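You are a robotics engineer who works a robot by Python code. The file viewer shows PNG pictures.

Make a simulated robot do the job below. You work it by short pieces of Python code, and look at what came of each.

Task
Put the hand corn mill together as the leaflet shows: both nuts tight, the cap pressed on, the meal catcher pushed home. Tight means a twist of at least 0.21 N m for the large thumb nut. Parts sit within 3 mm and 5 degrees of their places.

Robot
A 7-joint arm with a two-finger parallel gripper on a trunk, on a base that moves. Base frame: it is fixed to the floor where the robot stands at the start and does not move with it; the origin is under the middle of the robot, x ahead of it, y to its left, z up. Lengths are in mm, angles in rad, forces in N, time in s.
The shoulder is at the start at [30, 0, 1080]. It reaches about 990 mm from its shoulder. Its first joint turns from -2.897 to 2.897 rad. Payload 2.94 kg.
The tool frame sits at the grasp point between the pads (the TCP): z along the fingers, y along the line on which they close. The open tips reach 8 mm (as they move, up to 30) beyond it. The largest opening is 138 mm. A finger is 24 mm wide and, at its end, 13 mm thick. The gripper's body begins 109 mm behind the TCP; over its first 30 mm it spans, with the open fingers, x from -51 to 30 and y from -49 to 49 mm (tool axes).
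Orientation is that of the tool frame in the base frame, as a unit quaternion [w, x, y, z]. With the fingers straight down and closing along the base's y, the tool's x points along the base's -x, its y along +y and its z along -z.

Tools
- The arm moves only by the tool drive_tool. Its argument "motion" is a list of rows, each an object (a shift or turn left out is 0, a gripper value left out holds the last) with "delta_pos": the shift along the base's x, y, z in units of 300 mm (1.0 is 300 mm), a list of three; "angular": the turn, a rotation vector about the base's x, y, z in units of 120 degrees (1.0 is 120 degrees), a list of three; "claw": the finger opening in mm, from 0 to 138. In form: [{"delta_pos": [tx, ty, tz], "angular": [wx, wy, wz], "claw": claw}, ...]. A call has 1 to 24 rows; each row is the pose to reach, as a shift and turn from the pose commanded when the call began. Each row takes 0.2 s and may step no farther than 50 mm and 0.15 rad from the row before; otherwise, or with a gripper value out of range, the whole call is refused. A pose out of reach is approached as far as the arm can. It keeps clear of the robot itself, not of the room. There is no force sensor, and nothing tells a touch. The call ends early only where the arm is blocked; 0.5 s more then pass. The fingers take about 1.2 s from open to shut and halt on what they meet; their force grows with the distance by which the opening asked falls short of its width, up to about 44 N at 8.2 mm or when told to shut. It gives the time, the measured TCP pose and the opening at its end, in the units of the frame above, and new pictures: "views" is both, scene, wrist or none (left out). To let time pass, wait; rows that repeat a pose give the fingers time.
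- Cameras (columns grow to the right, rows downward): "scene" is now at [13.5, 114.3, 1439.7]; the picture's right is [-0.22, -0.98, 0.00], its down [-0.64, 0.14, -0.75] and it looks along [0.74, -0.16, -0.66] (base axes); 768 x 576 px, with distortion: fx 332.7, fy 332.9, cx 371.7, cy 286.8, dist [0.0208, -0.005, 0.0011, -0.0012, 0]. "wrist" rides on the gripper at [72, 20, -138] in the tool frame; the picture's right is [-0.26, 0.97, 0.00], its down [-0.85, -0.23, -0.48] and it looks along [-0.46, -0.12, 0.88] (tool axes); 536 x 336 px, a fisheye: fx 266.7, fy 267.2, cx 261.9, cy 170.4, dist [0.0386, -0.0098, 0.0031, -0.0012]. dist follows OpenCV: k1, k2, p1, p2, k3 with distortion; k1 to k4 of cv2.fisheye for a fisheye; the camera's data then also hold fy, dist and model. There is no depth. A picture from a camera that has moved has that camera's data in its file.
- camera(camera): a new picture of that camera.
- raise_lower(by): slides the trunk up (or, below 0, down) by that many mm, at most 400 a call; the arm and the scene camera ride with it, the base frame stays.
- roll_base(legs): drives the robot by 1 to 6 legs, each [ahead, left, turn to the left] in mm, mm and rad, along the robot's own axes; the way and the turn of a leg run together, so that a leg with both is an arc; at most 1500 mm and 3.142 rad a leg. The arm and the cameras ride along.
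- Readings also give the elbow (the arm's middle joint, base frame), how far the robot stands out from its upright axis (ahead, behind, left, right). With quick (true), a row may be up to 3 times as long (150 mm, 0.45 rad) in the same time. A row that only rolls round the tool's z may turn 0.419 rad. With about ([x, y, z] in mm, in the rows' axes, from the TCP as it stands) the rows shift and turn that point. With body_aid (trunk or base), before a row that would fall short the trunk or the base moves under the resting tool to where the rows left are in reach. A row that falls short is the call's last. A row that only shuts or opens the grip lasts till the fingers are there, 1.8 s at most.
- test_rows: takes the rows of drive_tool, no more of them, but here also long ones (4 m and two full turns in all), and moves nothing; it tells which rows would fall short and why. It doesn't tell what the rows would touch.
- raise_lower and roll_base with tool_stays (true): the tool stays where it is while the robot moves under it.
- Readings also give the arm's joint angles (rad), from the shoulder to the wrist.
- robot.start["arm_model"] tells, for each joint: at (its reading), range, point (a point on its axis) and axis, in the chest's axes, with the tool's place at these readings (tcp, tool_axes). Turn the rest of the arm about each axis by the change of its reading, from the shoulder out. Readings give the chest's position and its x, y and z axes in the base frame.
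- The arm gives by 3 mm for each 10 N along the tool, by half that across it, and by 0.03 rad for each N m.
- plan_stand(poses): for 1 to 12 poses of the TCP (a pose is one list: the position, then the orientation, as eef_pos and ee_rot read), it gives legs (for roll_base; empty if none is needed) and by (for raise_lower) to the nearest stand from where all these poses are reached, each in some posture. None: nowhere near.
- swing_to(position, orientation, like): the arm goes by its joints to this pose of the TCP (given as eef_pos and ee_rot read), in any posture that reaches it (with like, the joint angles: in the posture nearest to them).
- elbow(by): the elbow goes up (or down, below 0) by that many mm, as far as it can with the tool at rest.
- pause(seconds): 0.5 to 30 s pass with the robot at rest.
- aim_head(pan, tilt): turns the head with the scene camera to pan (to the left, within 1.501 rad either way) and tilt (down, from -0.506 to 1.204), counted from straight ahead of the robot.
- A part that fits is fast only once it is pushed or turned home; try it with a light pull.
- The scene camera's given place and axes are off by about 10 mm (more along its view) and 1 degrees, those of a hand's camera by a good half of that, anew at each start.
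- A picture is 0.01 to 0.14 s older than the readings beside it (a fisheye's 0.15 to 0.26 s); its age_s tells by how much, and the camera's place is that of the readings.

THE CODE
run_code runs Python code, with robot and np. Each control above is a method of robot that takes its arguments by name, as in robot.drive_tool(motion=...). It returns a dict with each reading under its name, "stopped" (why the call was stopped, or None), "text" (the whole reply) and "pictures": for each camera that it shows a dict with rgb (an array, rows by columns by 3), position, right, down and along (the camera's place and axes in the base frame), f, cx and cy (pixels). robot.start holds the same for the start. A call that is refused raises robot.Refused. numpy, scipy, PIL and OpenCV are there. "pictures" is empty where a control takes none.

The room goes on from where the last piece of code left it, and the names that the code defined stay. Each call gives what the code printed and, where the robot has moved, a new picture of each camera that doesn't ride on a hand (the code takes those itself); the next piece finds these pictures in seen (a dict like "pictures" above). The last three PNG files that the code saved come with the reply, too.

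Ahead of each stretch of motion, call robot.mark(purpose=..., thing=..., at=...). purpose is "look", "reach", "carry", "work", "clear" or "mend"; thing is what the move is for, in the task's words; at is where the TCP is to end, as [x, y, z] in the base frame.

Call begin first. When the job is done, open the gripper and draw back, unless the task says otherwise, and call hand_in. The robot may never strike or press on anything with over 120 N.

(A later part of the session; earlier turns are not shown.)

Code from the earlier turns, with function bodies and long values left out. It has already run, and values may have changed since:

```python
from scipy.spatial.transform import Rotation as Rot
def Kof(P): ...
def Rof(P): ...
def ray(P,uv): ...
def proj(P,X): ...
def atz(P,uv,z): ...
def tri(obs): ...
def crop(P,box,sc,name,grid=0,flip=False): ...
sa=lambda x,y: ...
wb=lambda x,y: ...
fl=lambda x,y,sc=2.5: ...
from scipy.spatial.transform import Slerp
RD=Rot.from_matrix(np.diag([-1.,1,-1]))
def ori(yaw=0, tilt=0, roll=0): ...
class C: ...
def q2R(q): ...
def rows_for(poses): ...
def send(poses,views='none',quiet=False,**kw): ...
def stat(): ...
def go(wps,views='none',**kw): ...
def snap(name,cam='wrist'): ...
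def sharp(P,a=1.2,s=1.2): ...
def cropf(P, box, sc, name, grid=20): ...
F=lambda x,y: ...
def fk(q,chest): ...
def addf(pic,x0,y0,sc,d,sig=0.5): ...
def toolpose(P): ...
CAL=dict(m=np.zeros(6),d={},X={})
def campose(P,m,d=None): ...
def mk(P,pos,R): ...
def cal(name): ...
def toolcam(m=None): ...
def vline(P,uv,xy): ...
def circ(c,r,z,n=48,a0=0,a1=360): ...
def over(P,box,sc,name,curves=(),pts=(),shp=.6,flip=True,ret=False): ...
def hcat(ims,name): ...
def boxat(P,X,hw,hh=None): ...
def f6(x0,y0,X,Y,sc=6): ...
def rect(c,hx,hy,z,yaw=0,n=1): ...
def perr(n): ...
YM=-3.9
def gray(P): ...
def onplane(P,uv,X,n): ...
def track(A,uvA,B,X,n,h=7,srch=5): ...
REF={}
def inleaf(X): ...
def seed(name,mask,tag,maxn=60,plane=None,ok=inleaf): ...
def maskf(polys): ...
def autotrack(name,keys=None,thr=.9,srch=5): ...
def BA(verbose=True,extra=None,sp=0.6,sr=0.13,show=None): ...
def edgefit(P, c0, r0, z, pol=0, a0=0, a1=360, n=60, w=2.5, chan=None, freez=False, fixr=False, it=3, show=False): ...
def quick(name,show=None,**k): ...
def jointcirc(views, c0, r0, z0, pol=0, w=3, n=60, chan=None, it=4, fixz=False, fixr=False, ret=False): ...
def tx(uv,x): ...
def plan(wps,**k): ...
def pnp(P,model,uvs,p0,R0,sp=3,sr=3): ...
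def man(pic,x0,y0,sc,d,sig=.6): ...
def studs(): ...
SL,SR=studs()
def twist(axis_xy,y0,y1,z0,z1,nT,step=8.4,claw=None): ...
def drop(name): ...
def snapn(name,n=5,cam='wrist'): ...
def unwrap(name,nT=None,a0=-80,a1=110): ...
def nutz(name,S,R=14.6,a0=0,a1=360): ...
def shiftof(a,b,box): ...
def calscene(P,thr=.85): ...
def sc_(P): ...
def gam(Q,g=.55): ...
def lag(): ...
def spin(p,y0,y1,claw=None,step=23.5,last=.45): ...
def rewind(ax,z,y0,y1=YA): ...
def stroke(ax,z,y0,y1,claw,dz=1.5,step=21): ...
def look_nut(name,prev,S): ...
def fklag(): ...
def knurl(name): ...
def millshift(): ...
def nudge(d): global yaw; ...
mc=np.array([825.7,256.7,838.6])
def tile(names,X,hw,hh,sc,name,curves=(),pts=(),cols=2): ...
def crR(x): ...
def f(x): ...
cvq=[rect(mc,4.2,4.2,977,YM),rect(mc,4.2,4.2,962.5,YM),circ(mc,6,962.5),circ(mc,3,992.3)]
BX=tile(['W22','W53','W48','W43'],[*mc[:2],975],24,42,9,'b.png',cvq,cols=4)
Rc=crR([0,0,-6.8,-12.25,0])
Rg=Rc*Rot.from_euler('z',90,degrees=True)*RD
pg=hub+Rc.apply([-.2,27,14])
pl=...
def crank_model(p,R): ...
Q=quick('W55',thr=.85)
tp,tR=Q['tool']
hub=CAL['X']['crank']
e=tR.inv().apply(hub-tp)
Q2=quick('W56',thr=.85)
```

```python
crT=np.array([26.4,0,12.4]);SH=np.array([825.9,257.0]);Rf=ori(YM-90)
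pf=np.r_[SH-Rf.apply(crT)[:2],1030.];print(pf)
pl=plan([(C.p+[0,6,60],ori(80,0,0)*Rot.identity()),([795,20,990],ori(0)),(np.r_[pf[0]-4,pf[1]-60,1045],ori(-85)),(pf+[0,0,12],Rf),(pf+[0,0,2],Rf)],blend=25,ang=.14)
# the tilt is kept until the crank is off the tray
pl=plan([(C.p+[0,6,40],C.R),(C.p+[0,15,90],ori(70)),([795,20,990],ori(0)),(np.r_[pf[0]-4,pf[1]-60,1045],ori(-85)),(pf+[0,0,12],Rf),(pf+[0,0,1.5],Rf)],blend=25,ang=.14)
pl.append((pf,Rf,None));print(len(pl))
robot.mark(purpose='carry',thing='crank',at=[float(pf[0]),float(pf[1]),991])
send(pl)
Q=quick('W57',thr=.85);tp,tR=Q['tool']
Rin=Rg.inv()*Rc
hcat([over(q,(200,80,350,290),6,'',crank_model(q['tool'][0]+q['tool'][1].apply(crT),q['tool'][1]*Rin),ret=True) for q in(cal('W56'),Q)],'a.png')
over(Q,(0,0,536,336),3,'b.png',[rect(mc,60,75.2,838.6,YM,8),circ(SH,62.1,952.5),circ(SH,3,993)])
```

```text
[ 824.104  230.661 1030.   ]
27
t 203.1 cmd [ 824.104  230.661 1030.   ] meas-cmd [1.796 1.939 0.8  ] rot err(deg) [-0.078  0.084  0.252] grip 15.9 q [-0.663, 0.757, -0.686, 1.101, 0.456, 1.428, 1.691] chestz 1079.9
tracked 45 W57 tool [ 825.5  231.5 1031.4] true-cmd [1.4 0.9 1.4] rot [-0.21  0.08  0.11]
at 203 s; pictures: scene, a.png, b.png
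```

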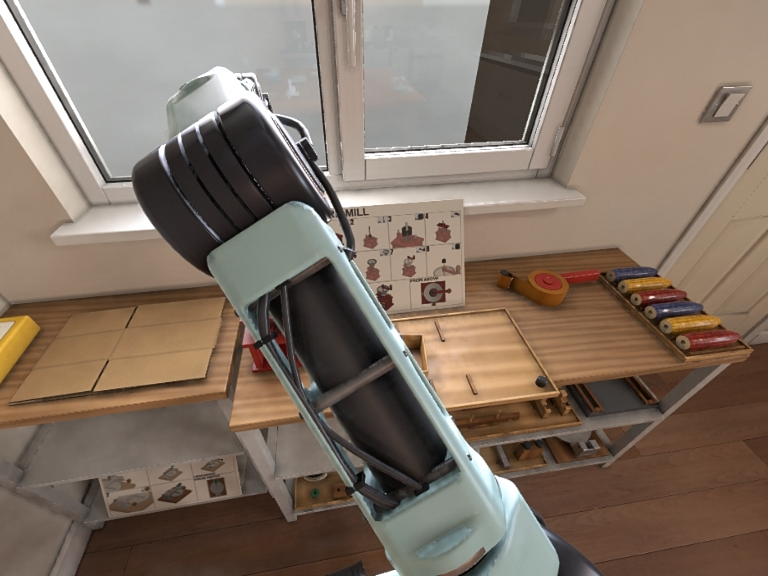

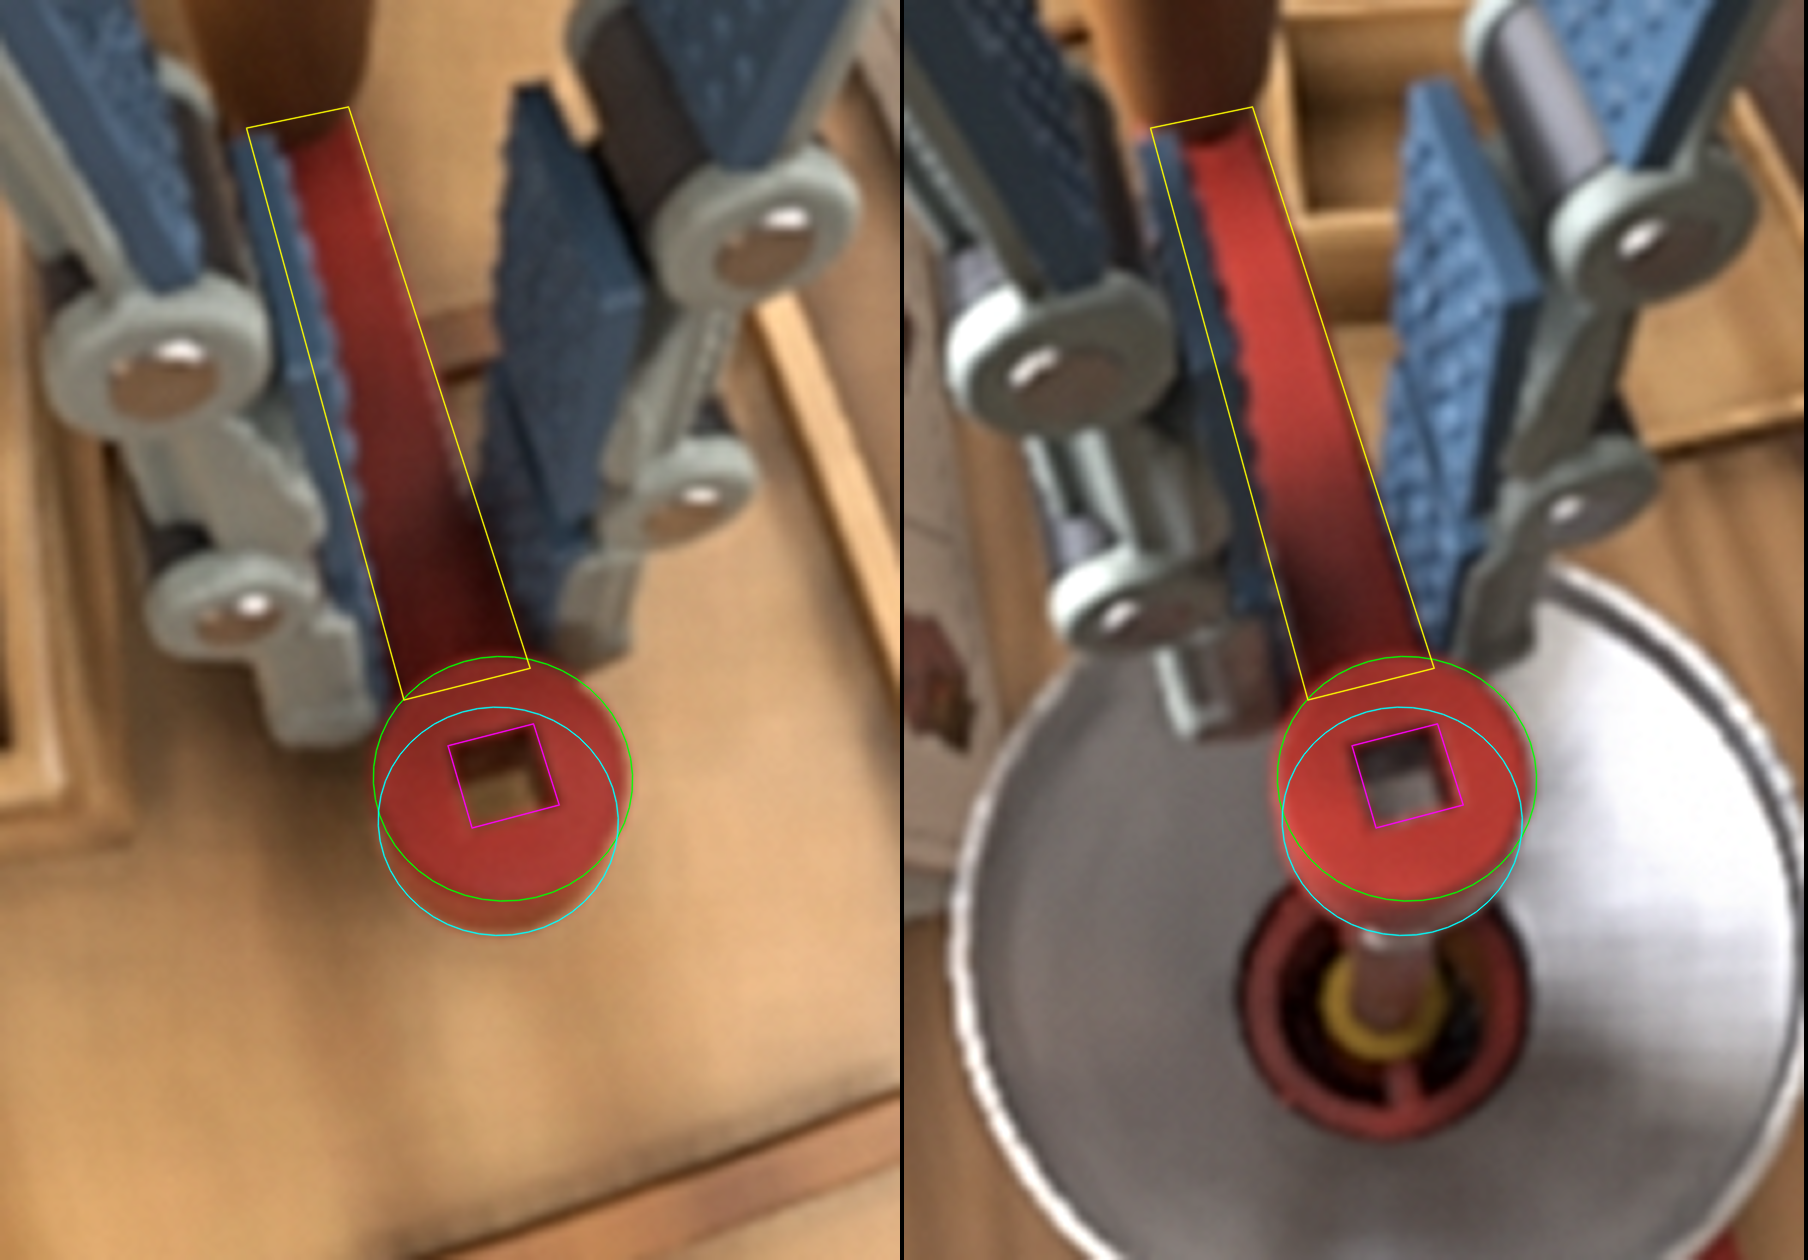

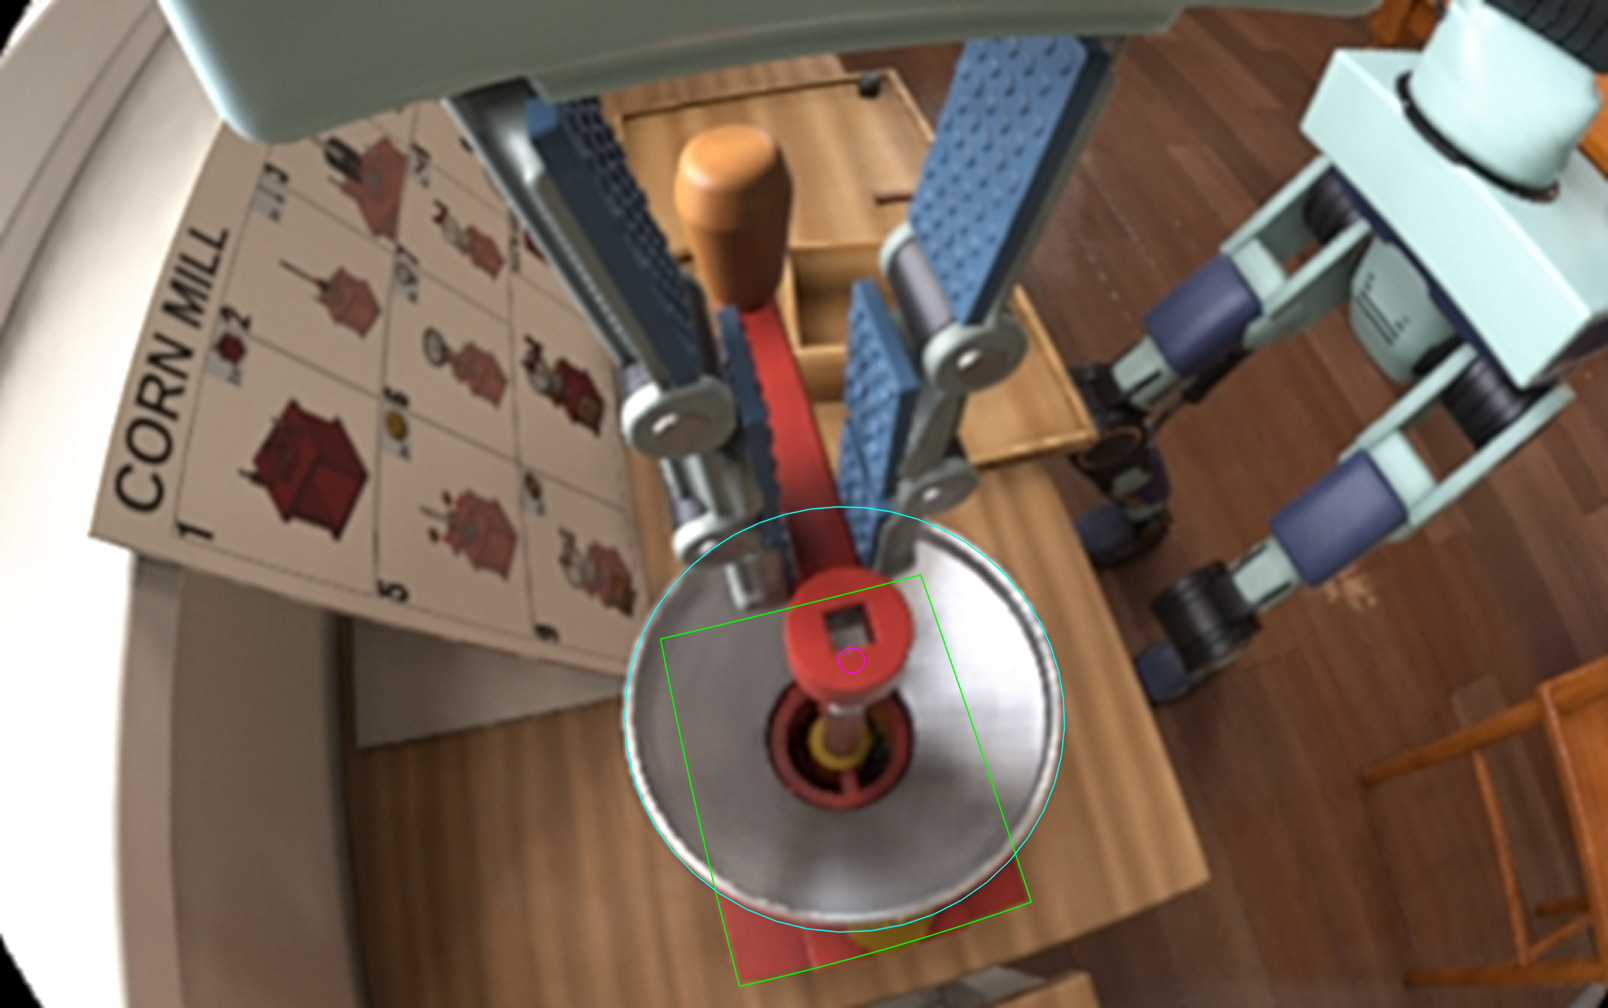

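```python
def relshaft(Q):
    o=[jointcirc([(Q,20,160)  ,(Q,-40,20),(Q,160,220)],SH,25.4,903.3,w=2.5,pol=1,fixz=True),jointcirc([(Q,-30,210)],SH,10.6,898.8,w=2,pol=-1,chan=[.2,.8,0],fixz=True),jointcirc([(Q,-50,230)],SH,62.1,952.7,w=2.5,pol=-1,fixz=True)]
    tp,tR=Q['tool'];h=tp+tR.apply(crT);hb=jointcirc([(Q,-30,210)],h,13,h[2],w=1.5,pol=-1,chan=[1,-.5,-.5],fixz=True)
    for v in o: print(v)
    print('hub model',h,'fit',hb,'bottom',tp+tR.apply(crT+[0,0,14]))
    return o
o=relshaft(Q)
print(jointcirc([(cal('W53'),0,360),(Q,-40,220)],SH,25.4,903.3,w=2,pol=1),jointcirc([(cal('W53'),0,360),(cal('W52'),0,360),(Q,-40,220)],SH,10.6,898.8,w=2,pol=-1,chan=[.2,.8,0]))
vs=[(cal(n),0,360) for n in['W22','W53','W48','W52']];ST=jointcirc(vs,SH,2.9,993,pol=-1,w=1.2,n=24);print(ST)
```

```text
[826.001 255.955 903.3    25.213   0.199 177.   ]
[825.923 255.619 898.8    10.578   0.17   62.   ]
[826.16  255.432 952.7    61.881   0.183  62.   ]
hub model [ 827.228  257.847 1018.926] fit [ 827.936  257.843 1018.926   12.928    0.093   62.   ] bottom [ 827.209  257.796 1004.926]
[825.841 255.827 901.599  25.473   0.229 121.   ] [825.866 256.2   898.772  10.576   0.255 166.   ]
[826.081 257.039 992.903   2.918   0.105  98.   ]
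at 203 s; pictures: none, as the robot has not moved
```

```python
p=C.p+[-1.5,-1.8,0]
send([(np.r_[p[:2],z],C.R,None) for z in(1026,1021,1016,1011.5,1009,1008.5)])
Q=quick('W58',thr=.85);o=relshaft(Q);tp,tR=Q['tool']
hcat([over(Q,(250,180,320,280),11,'',c,ret=True) for c in([],crank_model(tp+tR.apply(crT),tR*Rin)[:3]+[circ(o[1][:2]+[0,.4],3,993)])],'a.png')
```

```text
t 204.5 cmd [ 822.604  228.861 1008.5  ] meas-cmd [-0.504 -0.161  0.8  ] rot err(deg) [-0.084 -0.078  0.335] grip 15.9 q [-0.672, 0.756, -0.679, 1.168, 0.457, 1.365, 1.676] chestz 1079.9
tracked 39 W58 tool [ 822.7  228.3 1009.2] true-cmd [ 0.1 -0.5  0.7] rot [0.08 0.04 0.3 ]
[824.953 256.098 903.3    25.372   0.103 182.   ]
[825.11  255.897 898.8    10.452   0.114  62.   ]
[825.159 255.435 952.7    62.279   0.202  62.   ]
hub model [824.346 254.697 996.841] fit [825.085 254.646 996.841  12.956   0.098  62.   ] bottom [824.337 254.715 982.841]
at 205 s; pictures: scene, a.png
```

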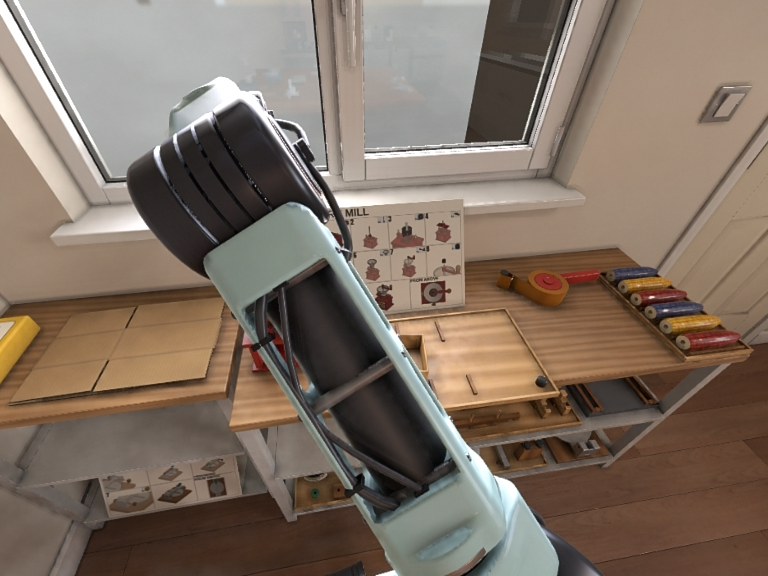

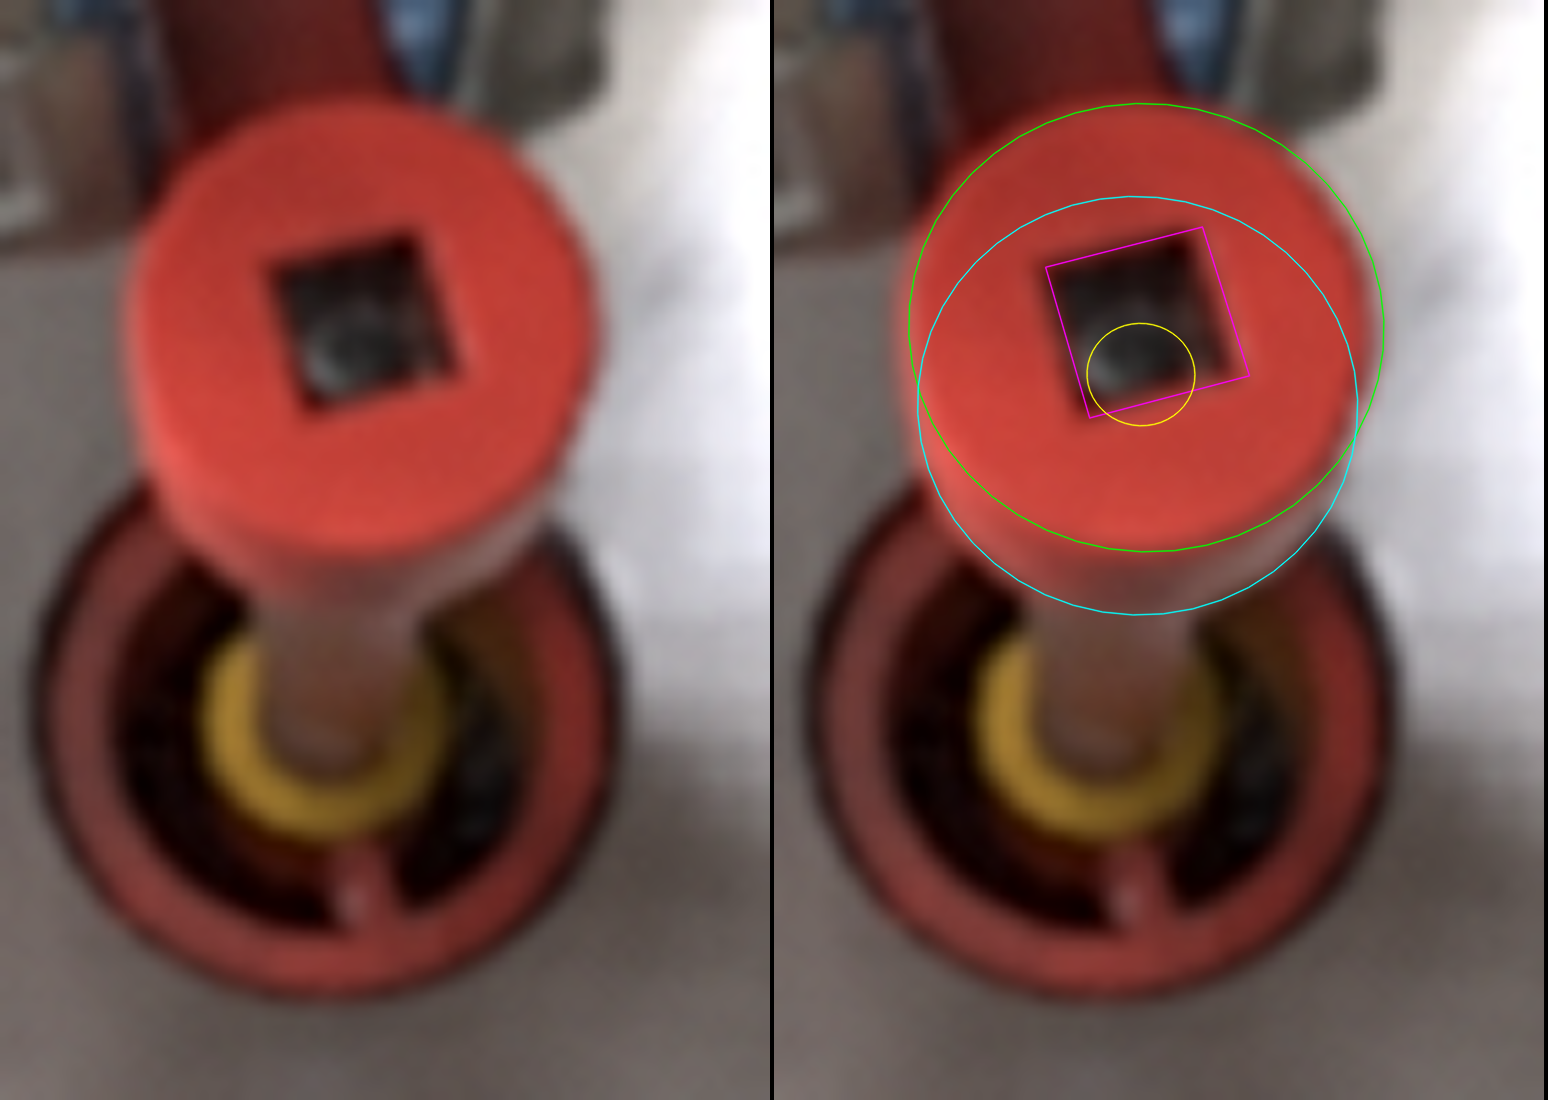

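```python
p=C.p+[.3,.8,0];Rf2=ori(YM-90-.2)
send([(np.r_[p[:2],z],Rf2,None) for z in(1008,1006.5,1004.5,1002.5,1001.5)])
Q=quick('W59',thr=.85);tp,tR=Q['tool']
hcat([over(q,(200,80,350,290),6,'',crank_model(q['tool'][0]+q['tool'][1].apply(crT),q['tool'][1]*Rin),ret=True) for q in(cal('W58'),Q)],'a.png')
```

```text
t 205.8 cmd [ 822.904  229.661 1001.5  ] meas-cmd [0.896 0.739 0.2  ] rot err(deg) [ 0.084  0.078 -0.034] grip 15.9 q [-0.672, 0.763, -0.677, 1.175, 0.463, 1.351, 1.682] chestz 1079.9
tracked 37 W59 tool [ 823.2  230.2 1002.5] true-cmd [0.3 0.5 1. ] rot [ 0.13  0.05 -0.09]
at 206 s; pictures: scene, a.png
```

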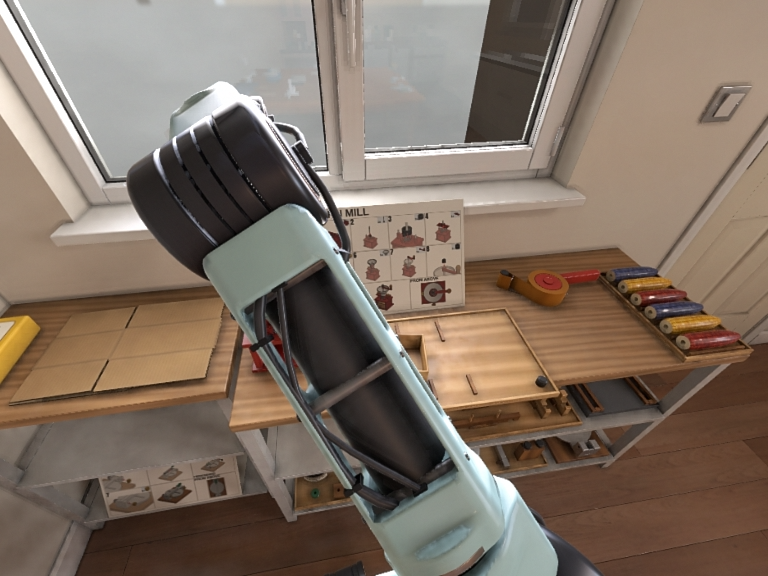

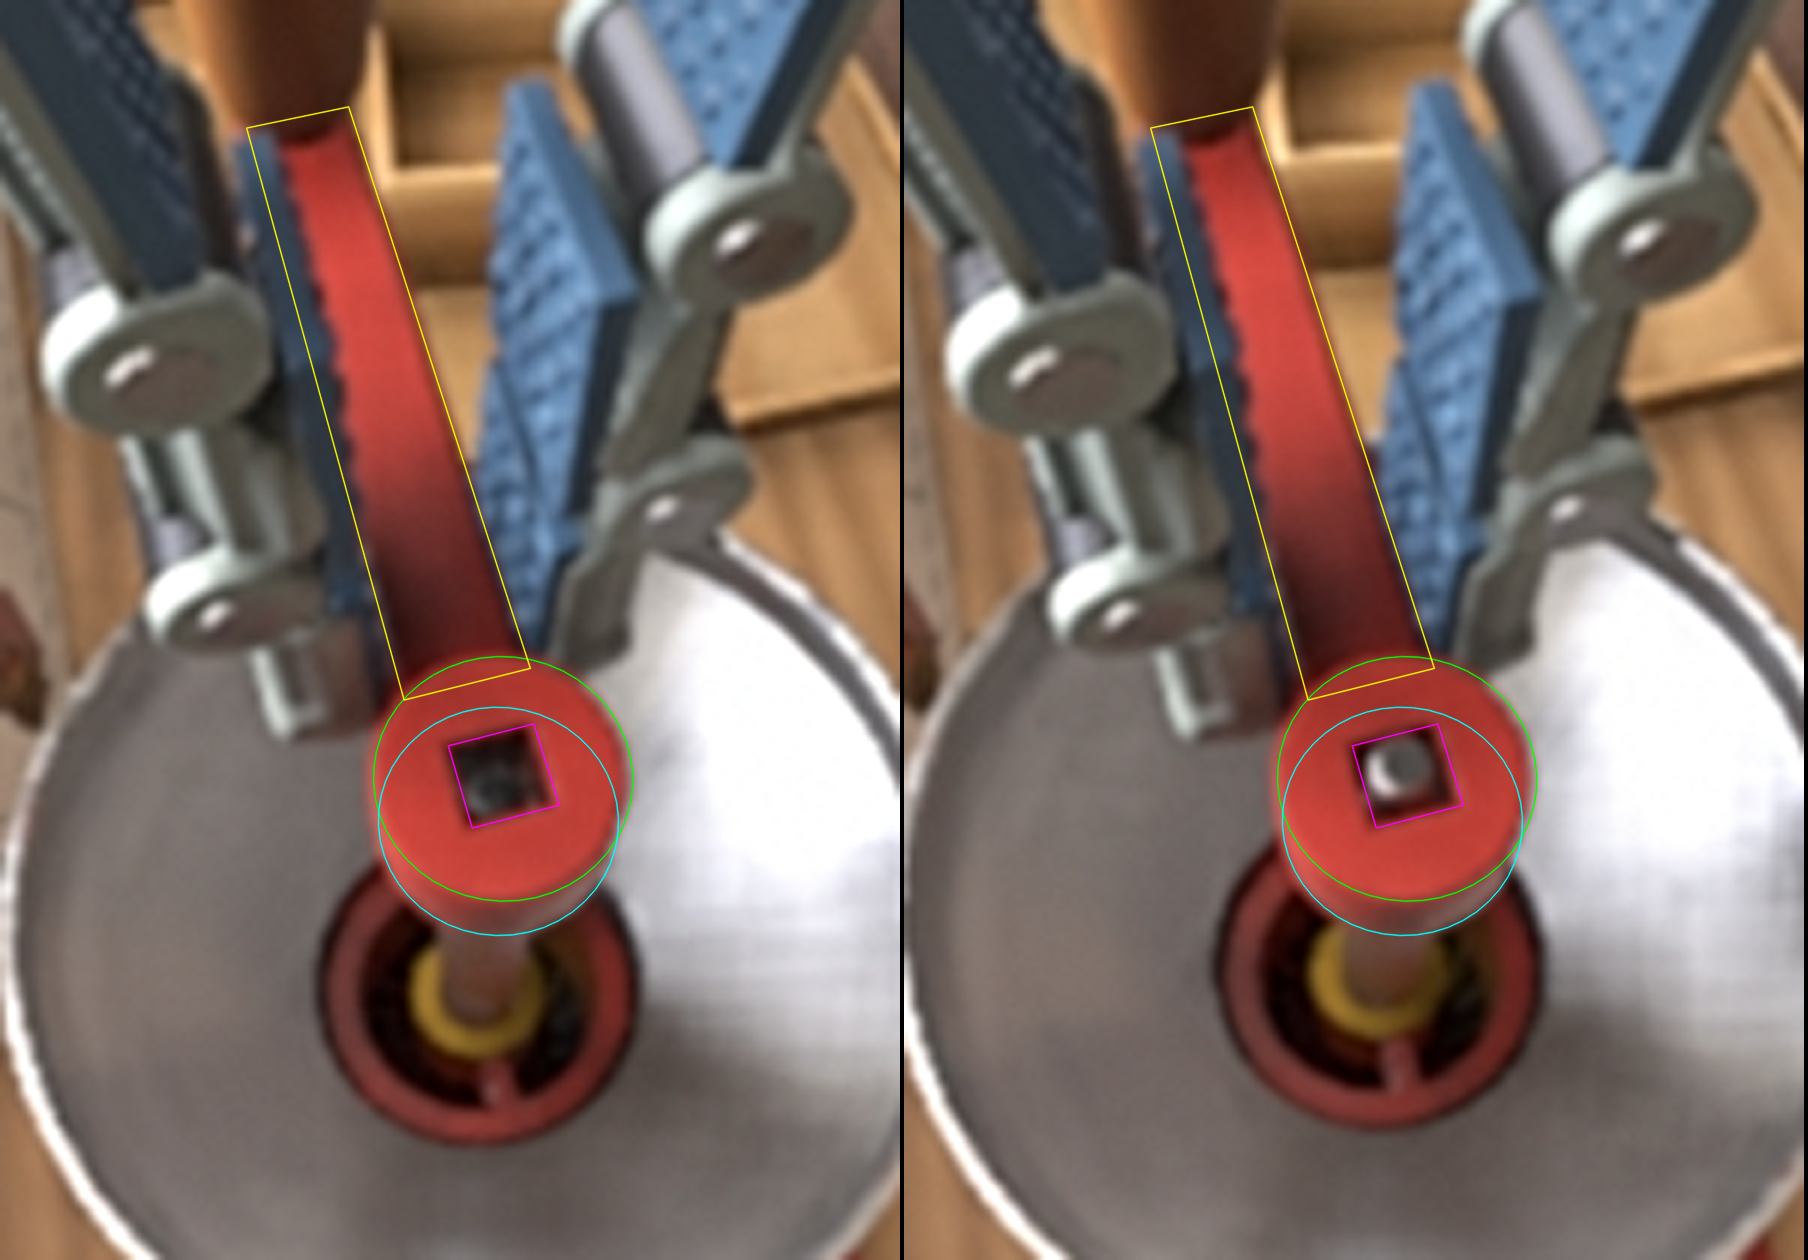

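```python
send([(np.r_[C.p[:2],z],C.R,None) for z in(998,994,990.5,988,987)])
Q=quick('W60',thr=.85);tp,tR=Q['tool']
hcat([over(q,(200,80,350,290),6,'',crank_model(q['tool'][0]+q['tool'][1].apply(crT),q['tool'][1]*Rin),ret=True) for q in(cal('W59'),Q)],'a.png')
```

```text
t 206.8 cmd [822.904 229.661 987.   ] meas-cmd [ 0.696 -0.461  5.7  ] rot err(deg) [ 0.72  -0.269  0.05 ] grip 15.9 q [-0.668, 0.766, -0.668, 1.199, 0.471, 1.319, 1.67] chestz 1080.0
tracked 35 W60 tool [823.3 229.6 992.7] true-cmd [ 0.3 -0.1  5.7] rot [ 0.62 -0.18 -0.01]
at 207 s; pictures: scene, a.png
```

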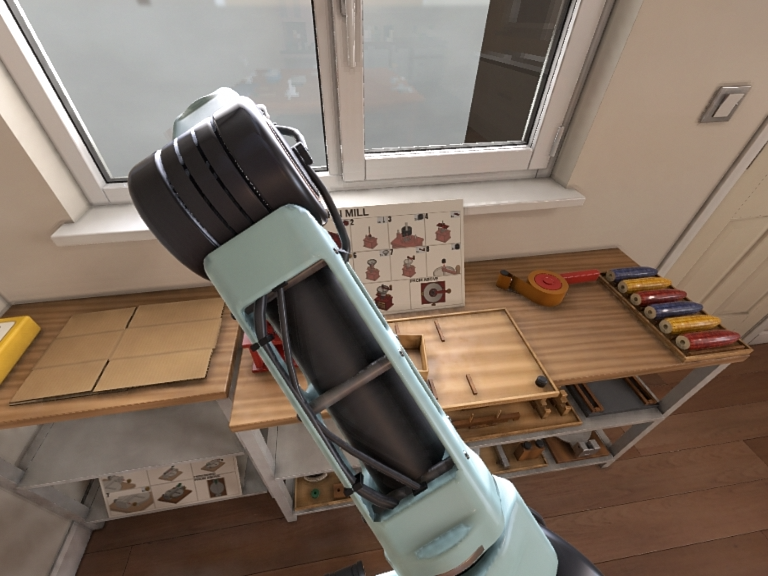

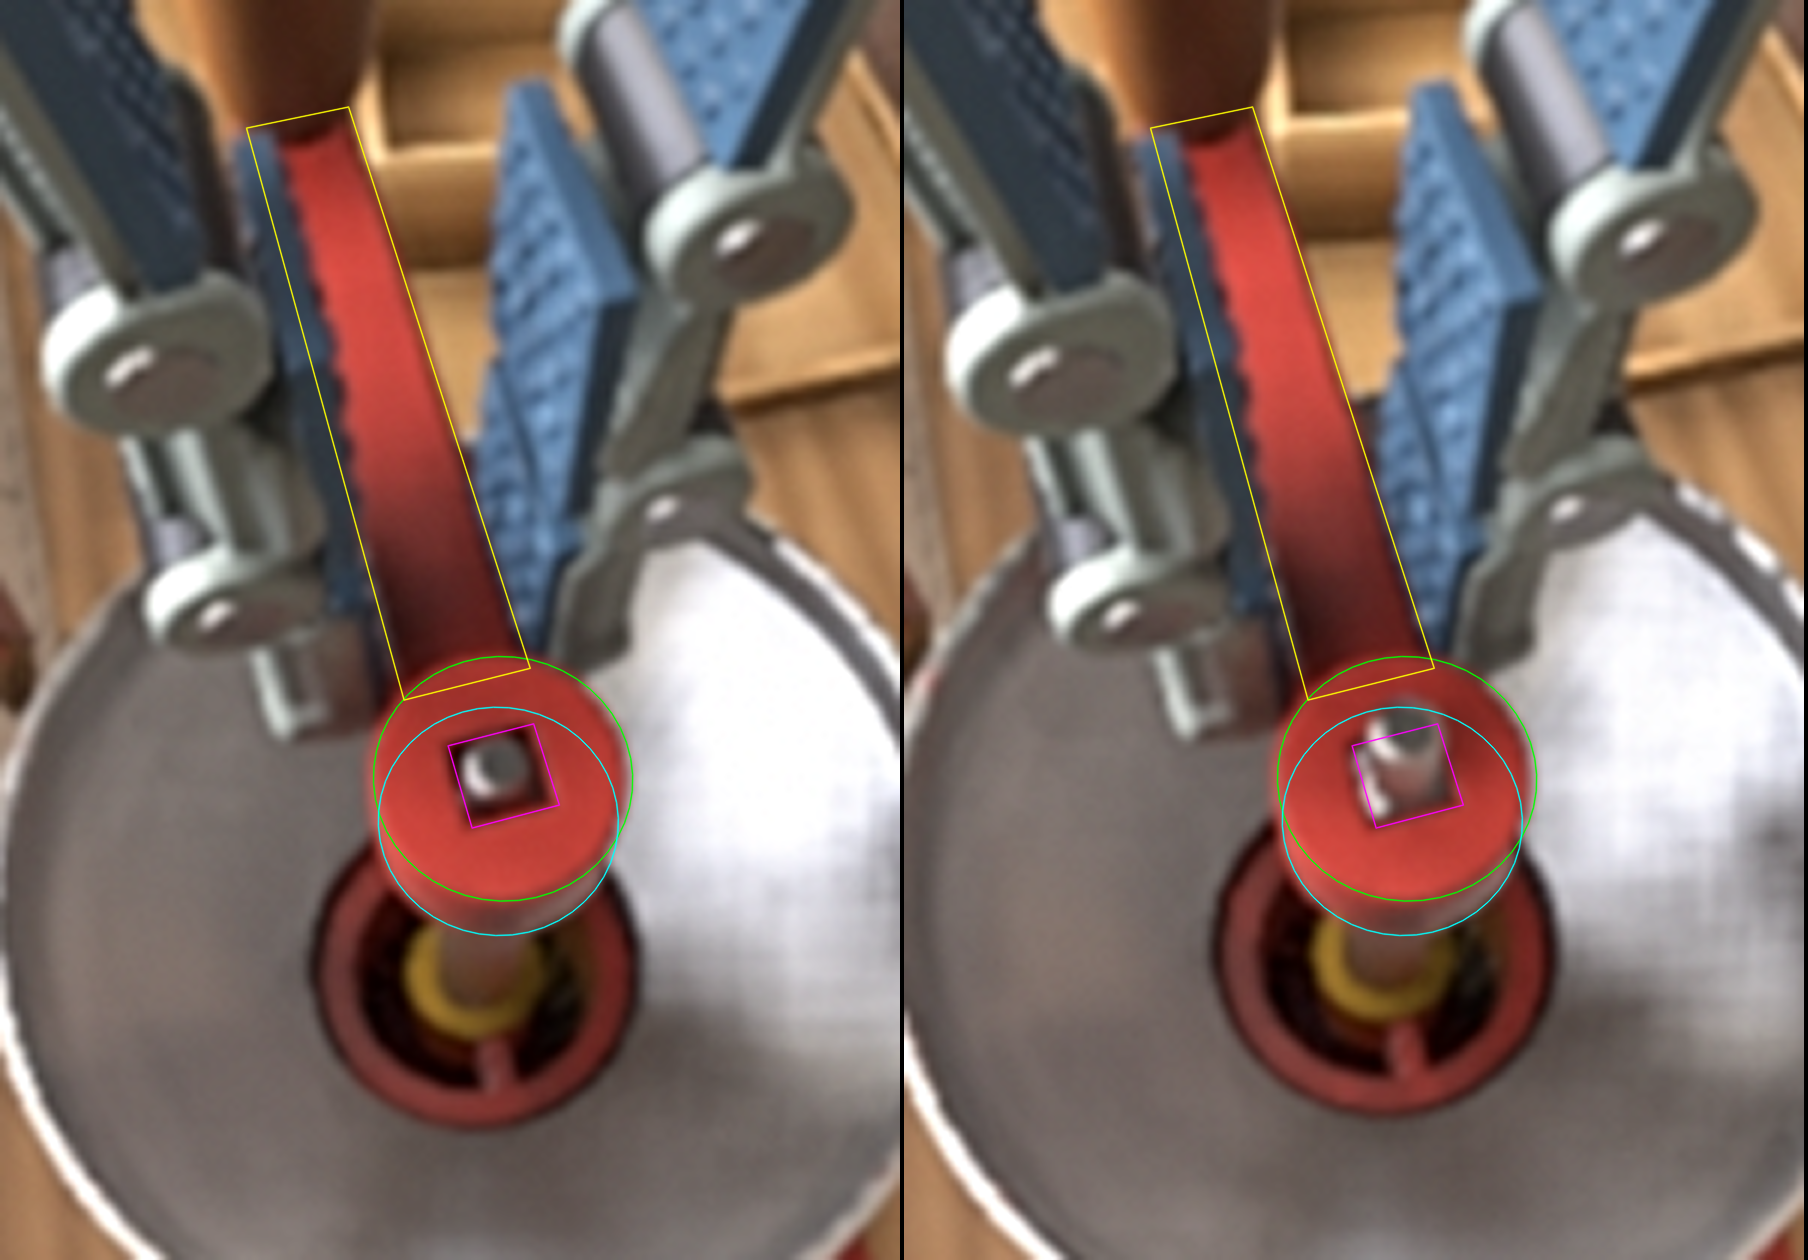

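```python
cp=CAL['X']['cap'];print(cp)
def capmodel(c,zt,r=10.5,rt=8,ch=3,zb=745.8): return [circ(c,rt,zt),circ(c,r,zt-ch),circ(c,r,zb)]
BX=tile(['W17','W18','W40','W41','W49','W3'],[cp[0],cp[1],756],24,24,10,'a.png',capmodel(cp,cp[2]),cols=3)
tile(['W17','W18','W40','W41','W49','W3'],[cp[0],cp[1],756],24,24,10,'b.png',[],cols=3);print(BX)
```

```text
[ 591.599 -311.276  762.687]
{'W17': [349, 168], 'W18': [378, 130], 'W40': [156, 215], 'W41': [135, 196], 'W49': [415, 281], 'W3': [494, 263]}
at 207 s; pictures: a.png, b.png
```

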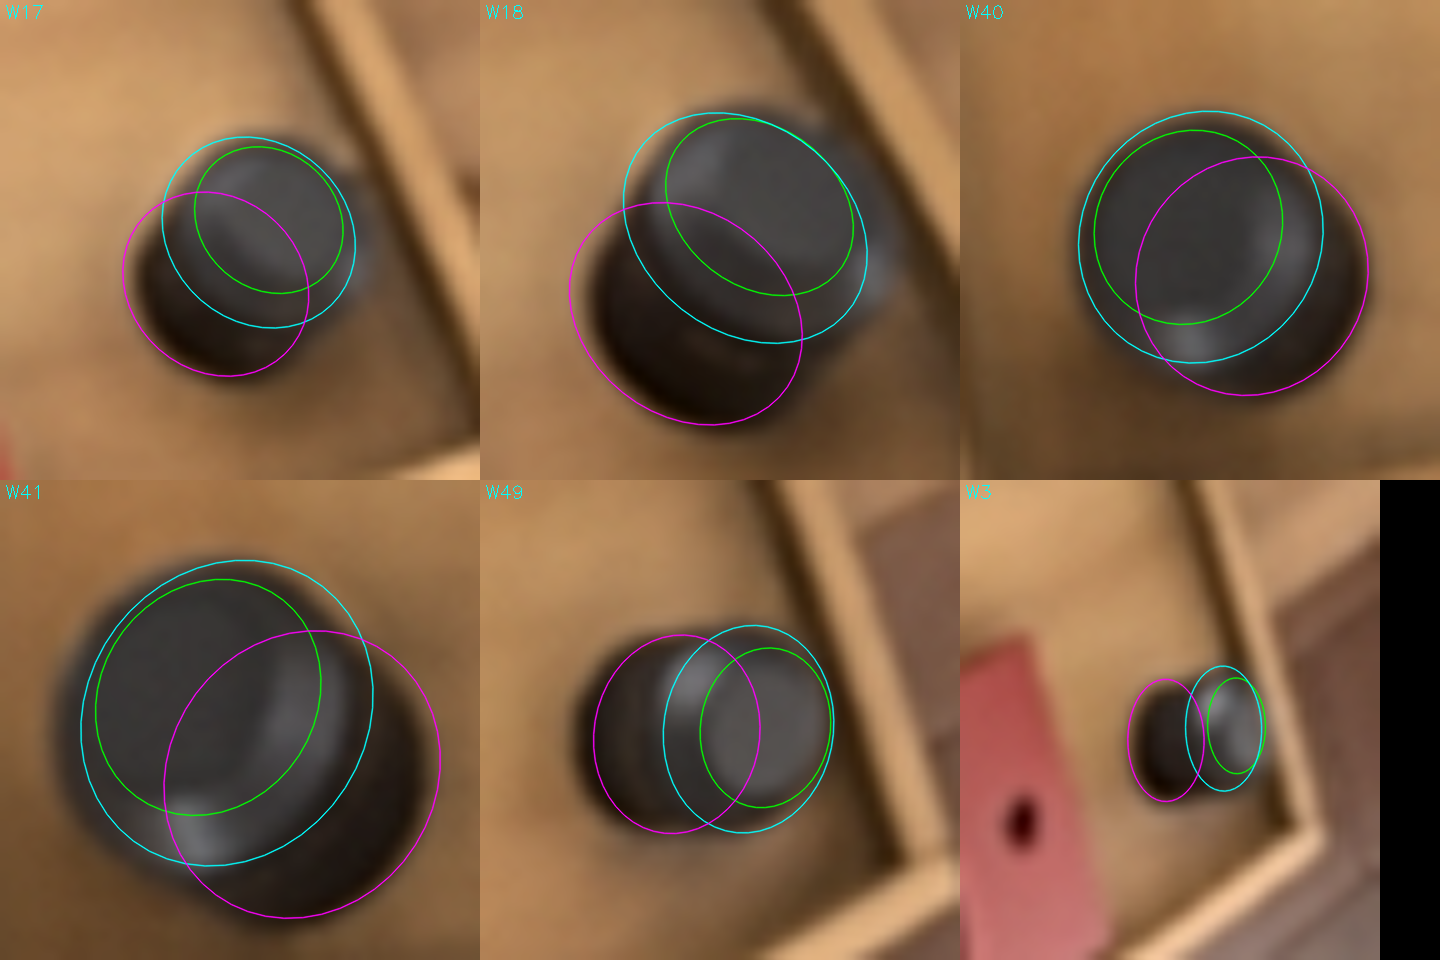

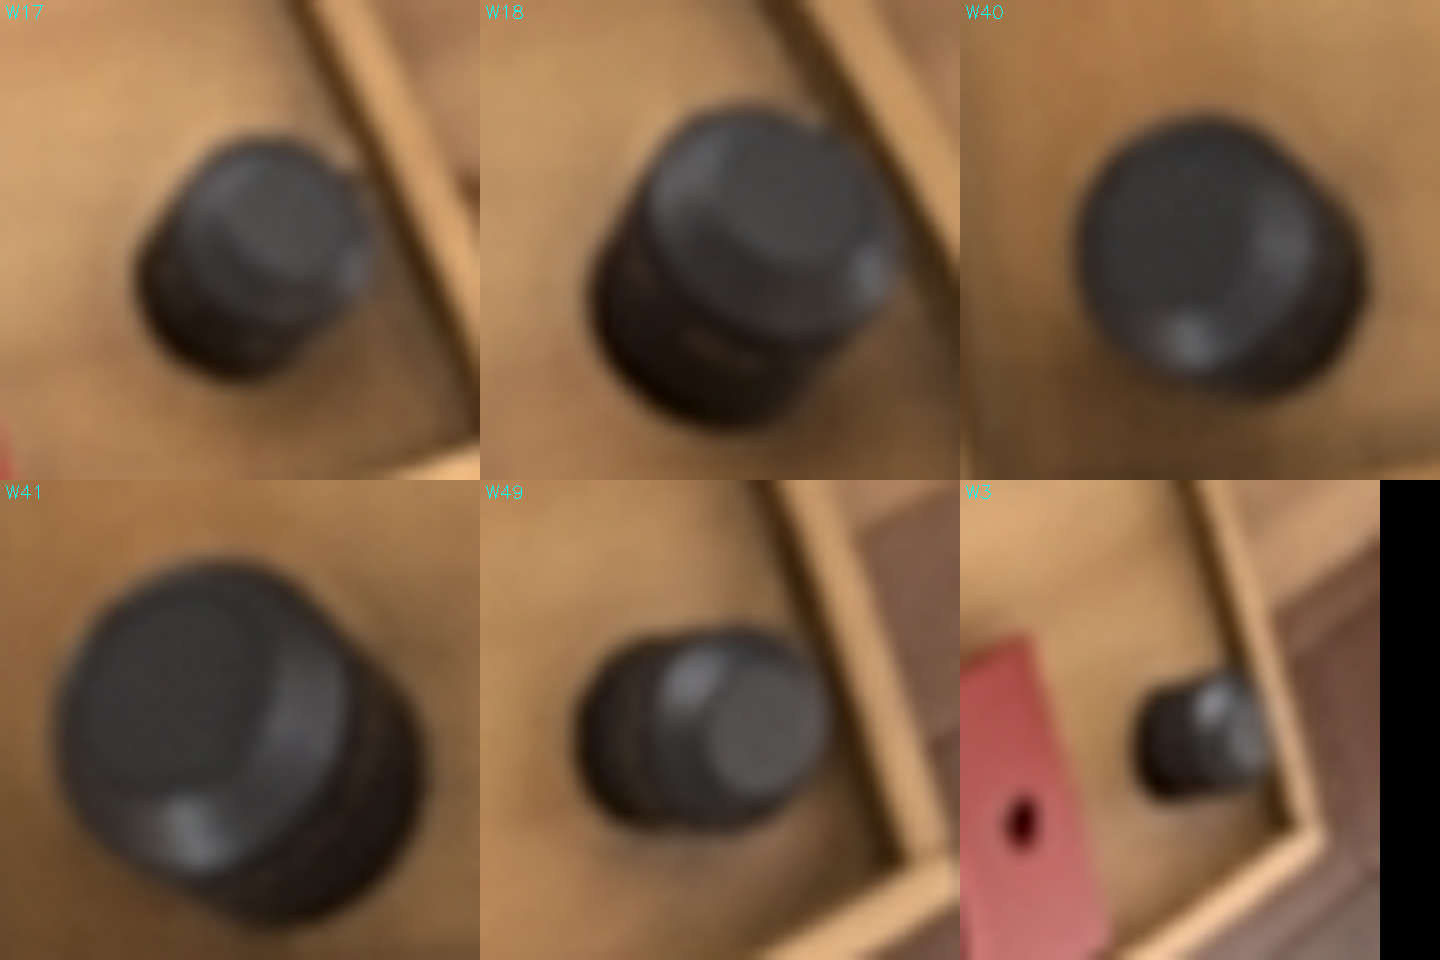

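```python
robot.mark(purpose='clear',thing='crank',at=[770,200,1050])
send([(np.r_[C.p[:2],991.8],C.R,27)],quiet=True)
Q=quick('W61',thr=.85)
pl=plan([(np.r_[C.p[:2],1040],),([750,200,1050],),([620,-250,900],),([590.8,-312,850],),([590.8,-312,816],)],blend=28)
pl.append((np.array([590.8,-312,815]),C.R,None))
robot.mark(purpose='reach',thing='cap',at=[590.8,-312,784])
send(pl)
Q2=quick('W62',thr=.85);cp=np.array([590.8,-312,765.5])
over(Q,(200,40,350,290),5,'b.png',crank_model(np.r_[825.3,256,980.6],Rot.from_euler('z',180+YM,degrees=True)))
over(Q2,(160,110,380,290),6,'a.png',capmodel(cp,765.5,10.5,6.5,4),[CAL['X']['tFR']])
```

```text
tracked 33 W61 tool [823.  229.4 992.2] true-cmd [ 0.1 -0.2  0.4] rot [0.05 0.01 0.01]
t 211.9 cmd [ 590.8 -312.   815. ] meas-cmd [ 0.1 -0.2  1.2] rot err(deg) [-0.162  0.006  0.128] grip 26.9 q [0.339, 0.778, -0.644, 1.798, 0.639, 0.782, 0.33] chestz 1079.8
tracked 1 W62 tool [ 590.8 -311.8  815.8] true-cmd [0.  0.2 0.8] rot [-0.12  0.1   0.03]
at 212 s; pictures: scene, b.png, a.png
```

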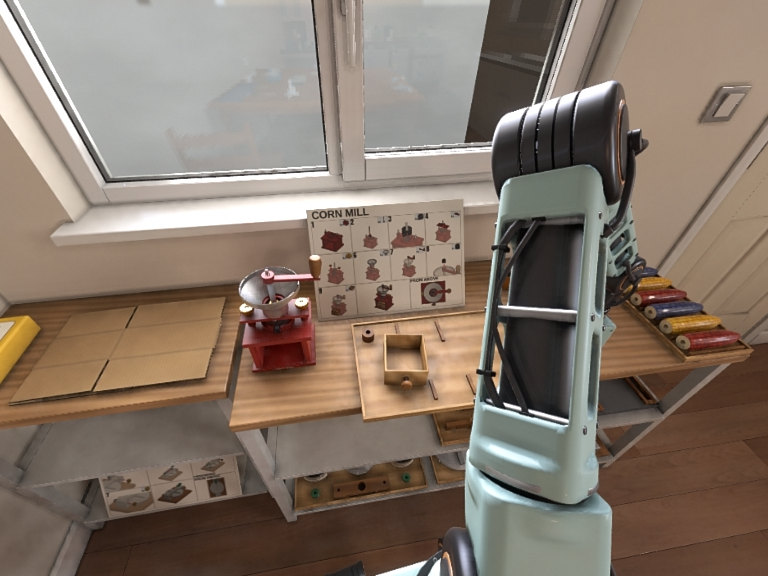

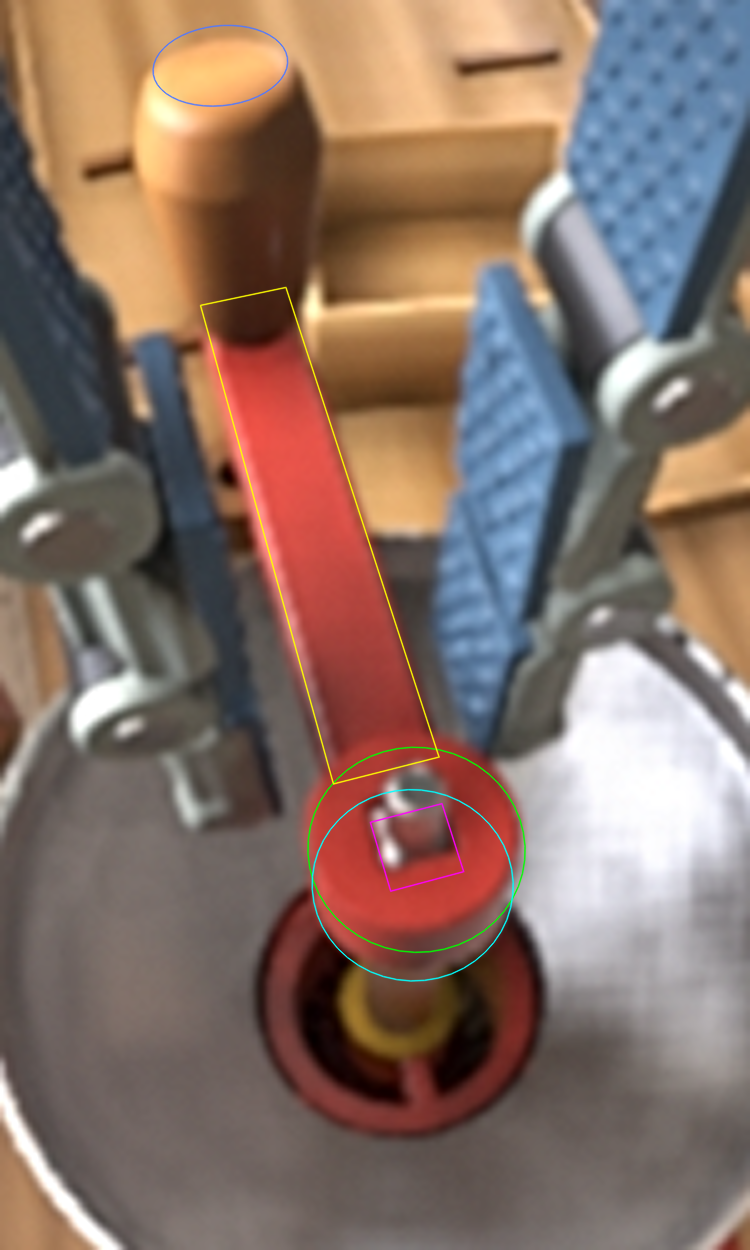

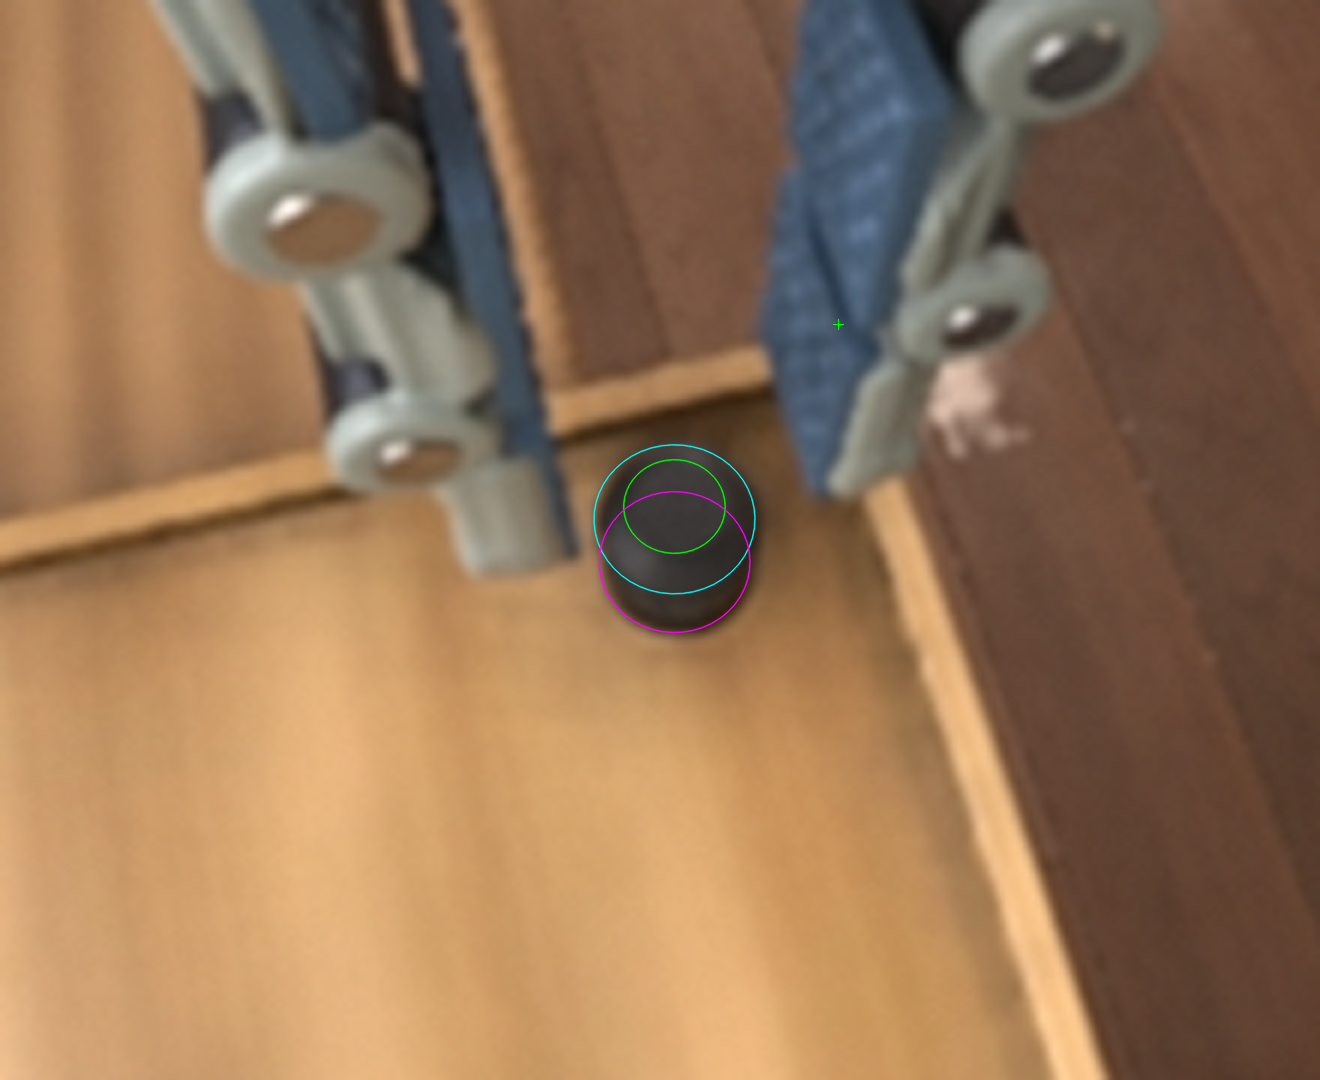

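```python
S62=sc_(snapn('S62',cam='scene'))
def crank_model(p,R):
    cs=[circ((0,0),13,0),circ((0,0),13,-16),rect((0,0),4.5,4.5,0),rect((0,59),8,47,-6.3),circ((0,96.5),9,40.3),circ((0,96.5),9,-6.3)]
    return [R.apply(c)+p for c in cs]
R0=Rot.from_euler('z',180+YM,degrees=True)
over(S62,(232,245,332,325),14,'a.png',crank_model(np.r_[825.5,256.5,980.6],R0)+[circ(SH,62.1,952.7),circ(SL,14.6,894.4),circ(SR,14.6,894.4)],flip=False)
ims=[]
for n in['W59','W60','W61']:
    q=cal(n);p0=np.r_[825.3,256.3,980.6+(9.7 if n=='W59' else 0)];ims.append(over(q,(210,35,310,240),6,'',crank_model(p0,R0),ret=True))
hcat(ims,'b.png')
```

```text
at 212 s; pictures: a.png, b.png
```

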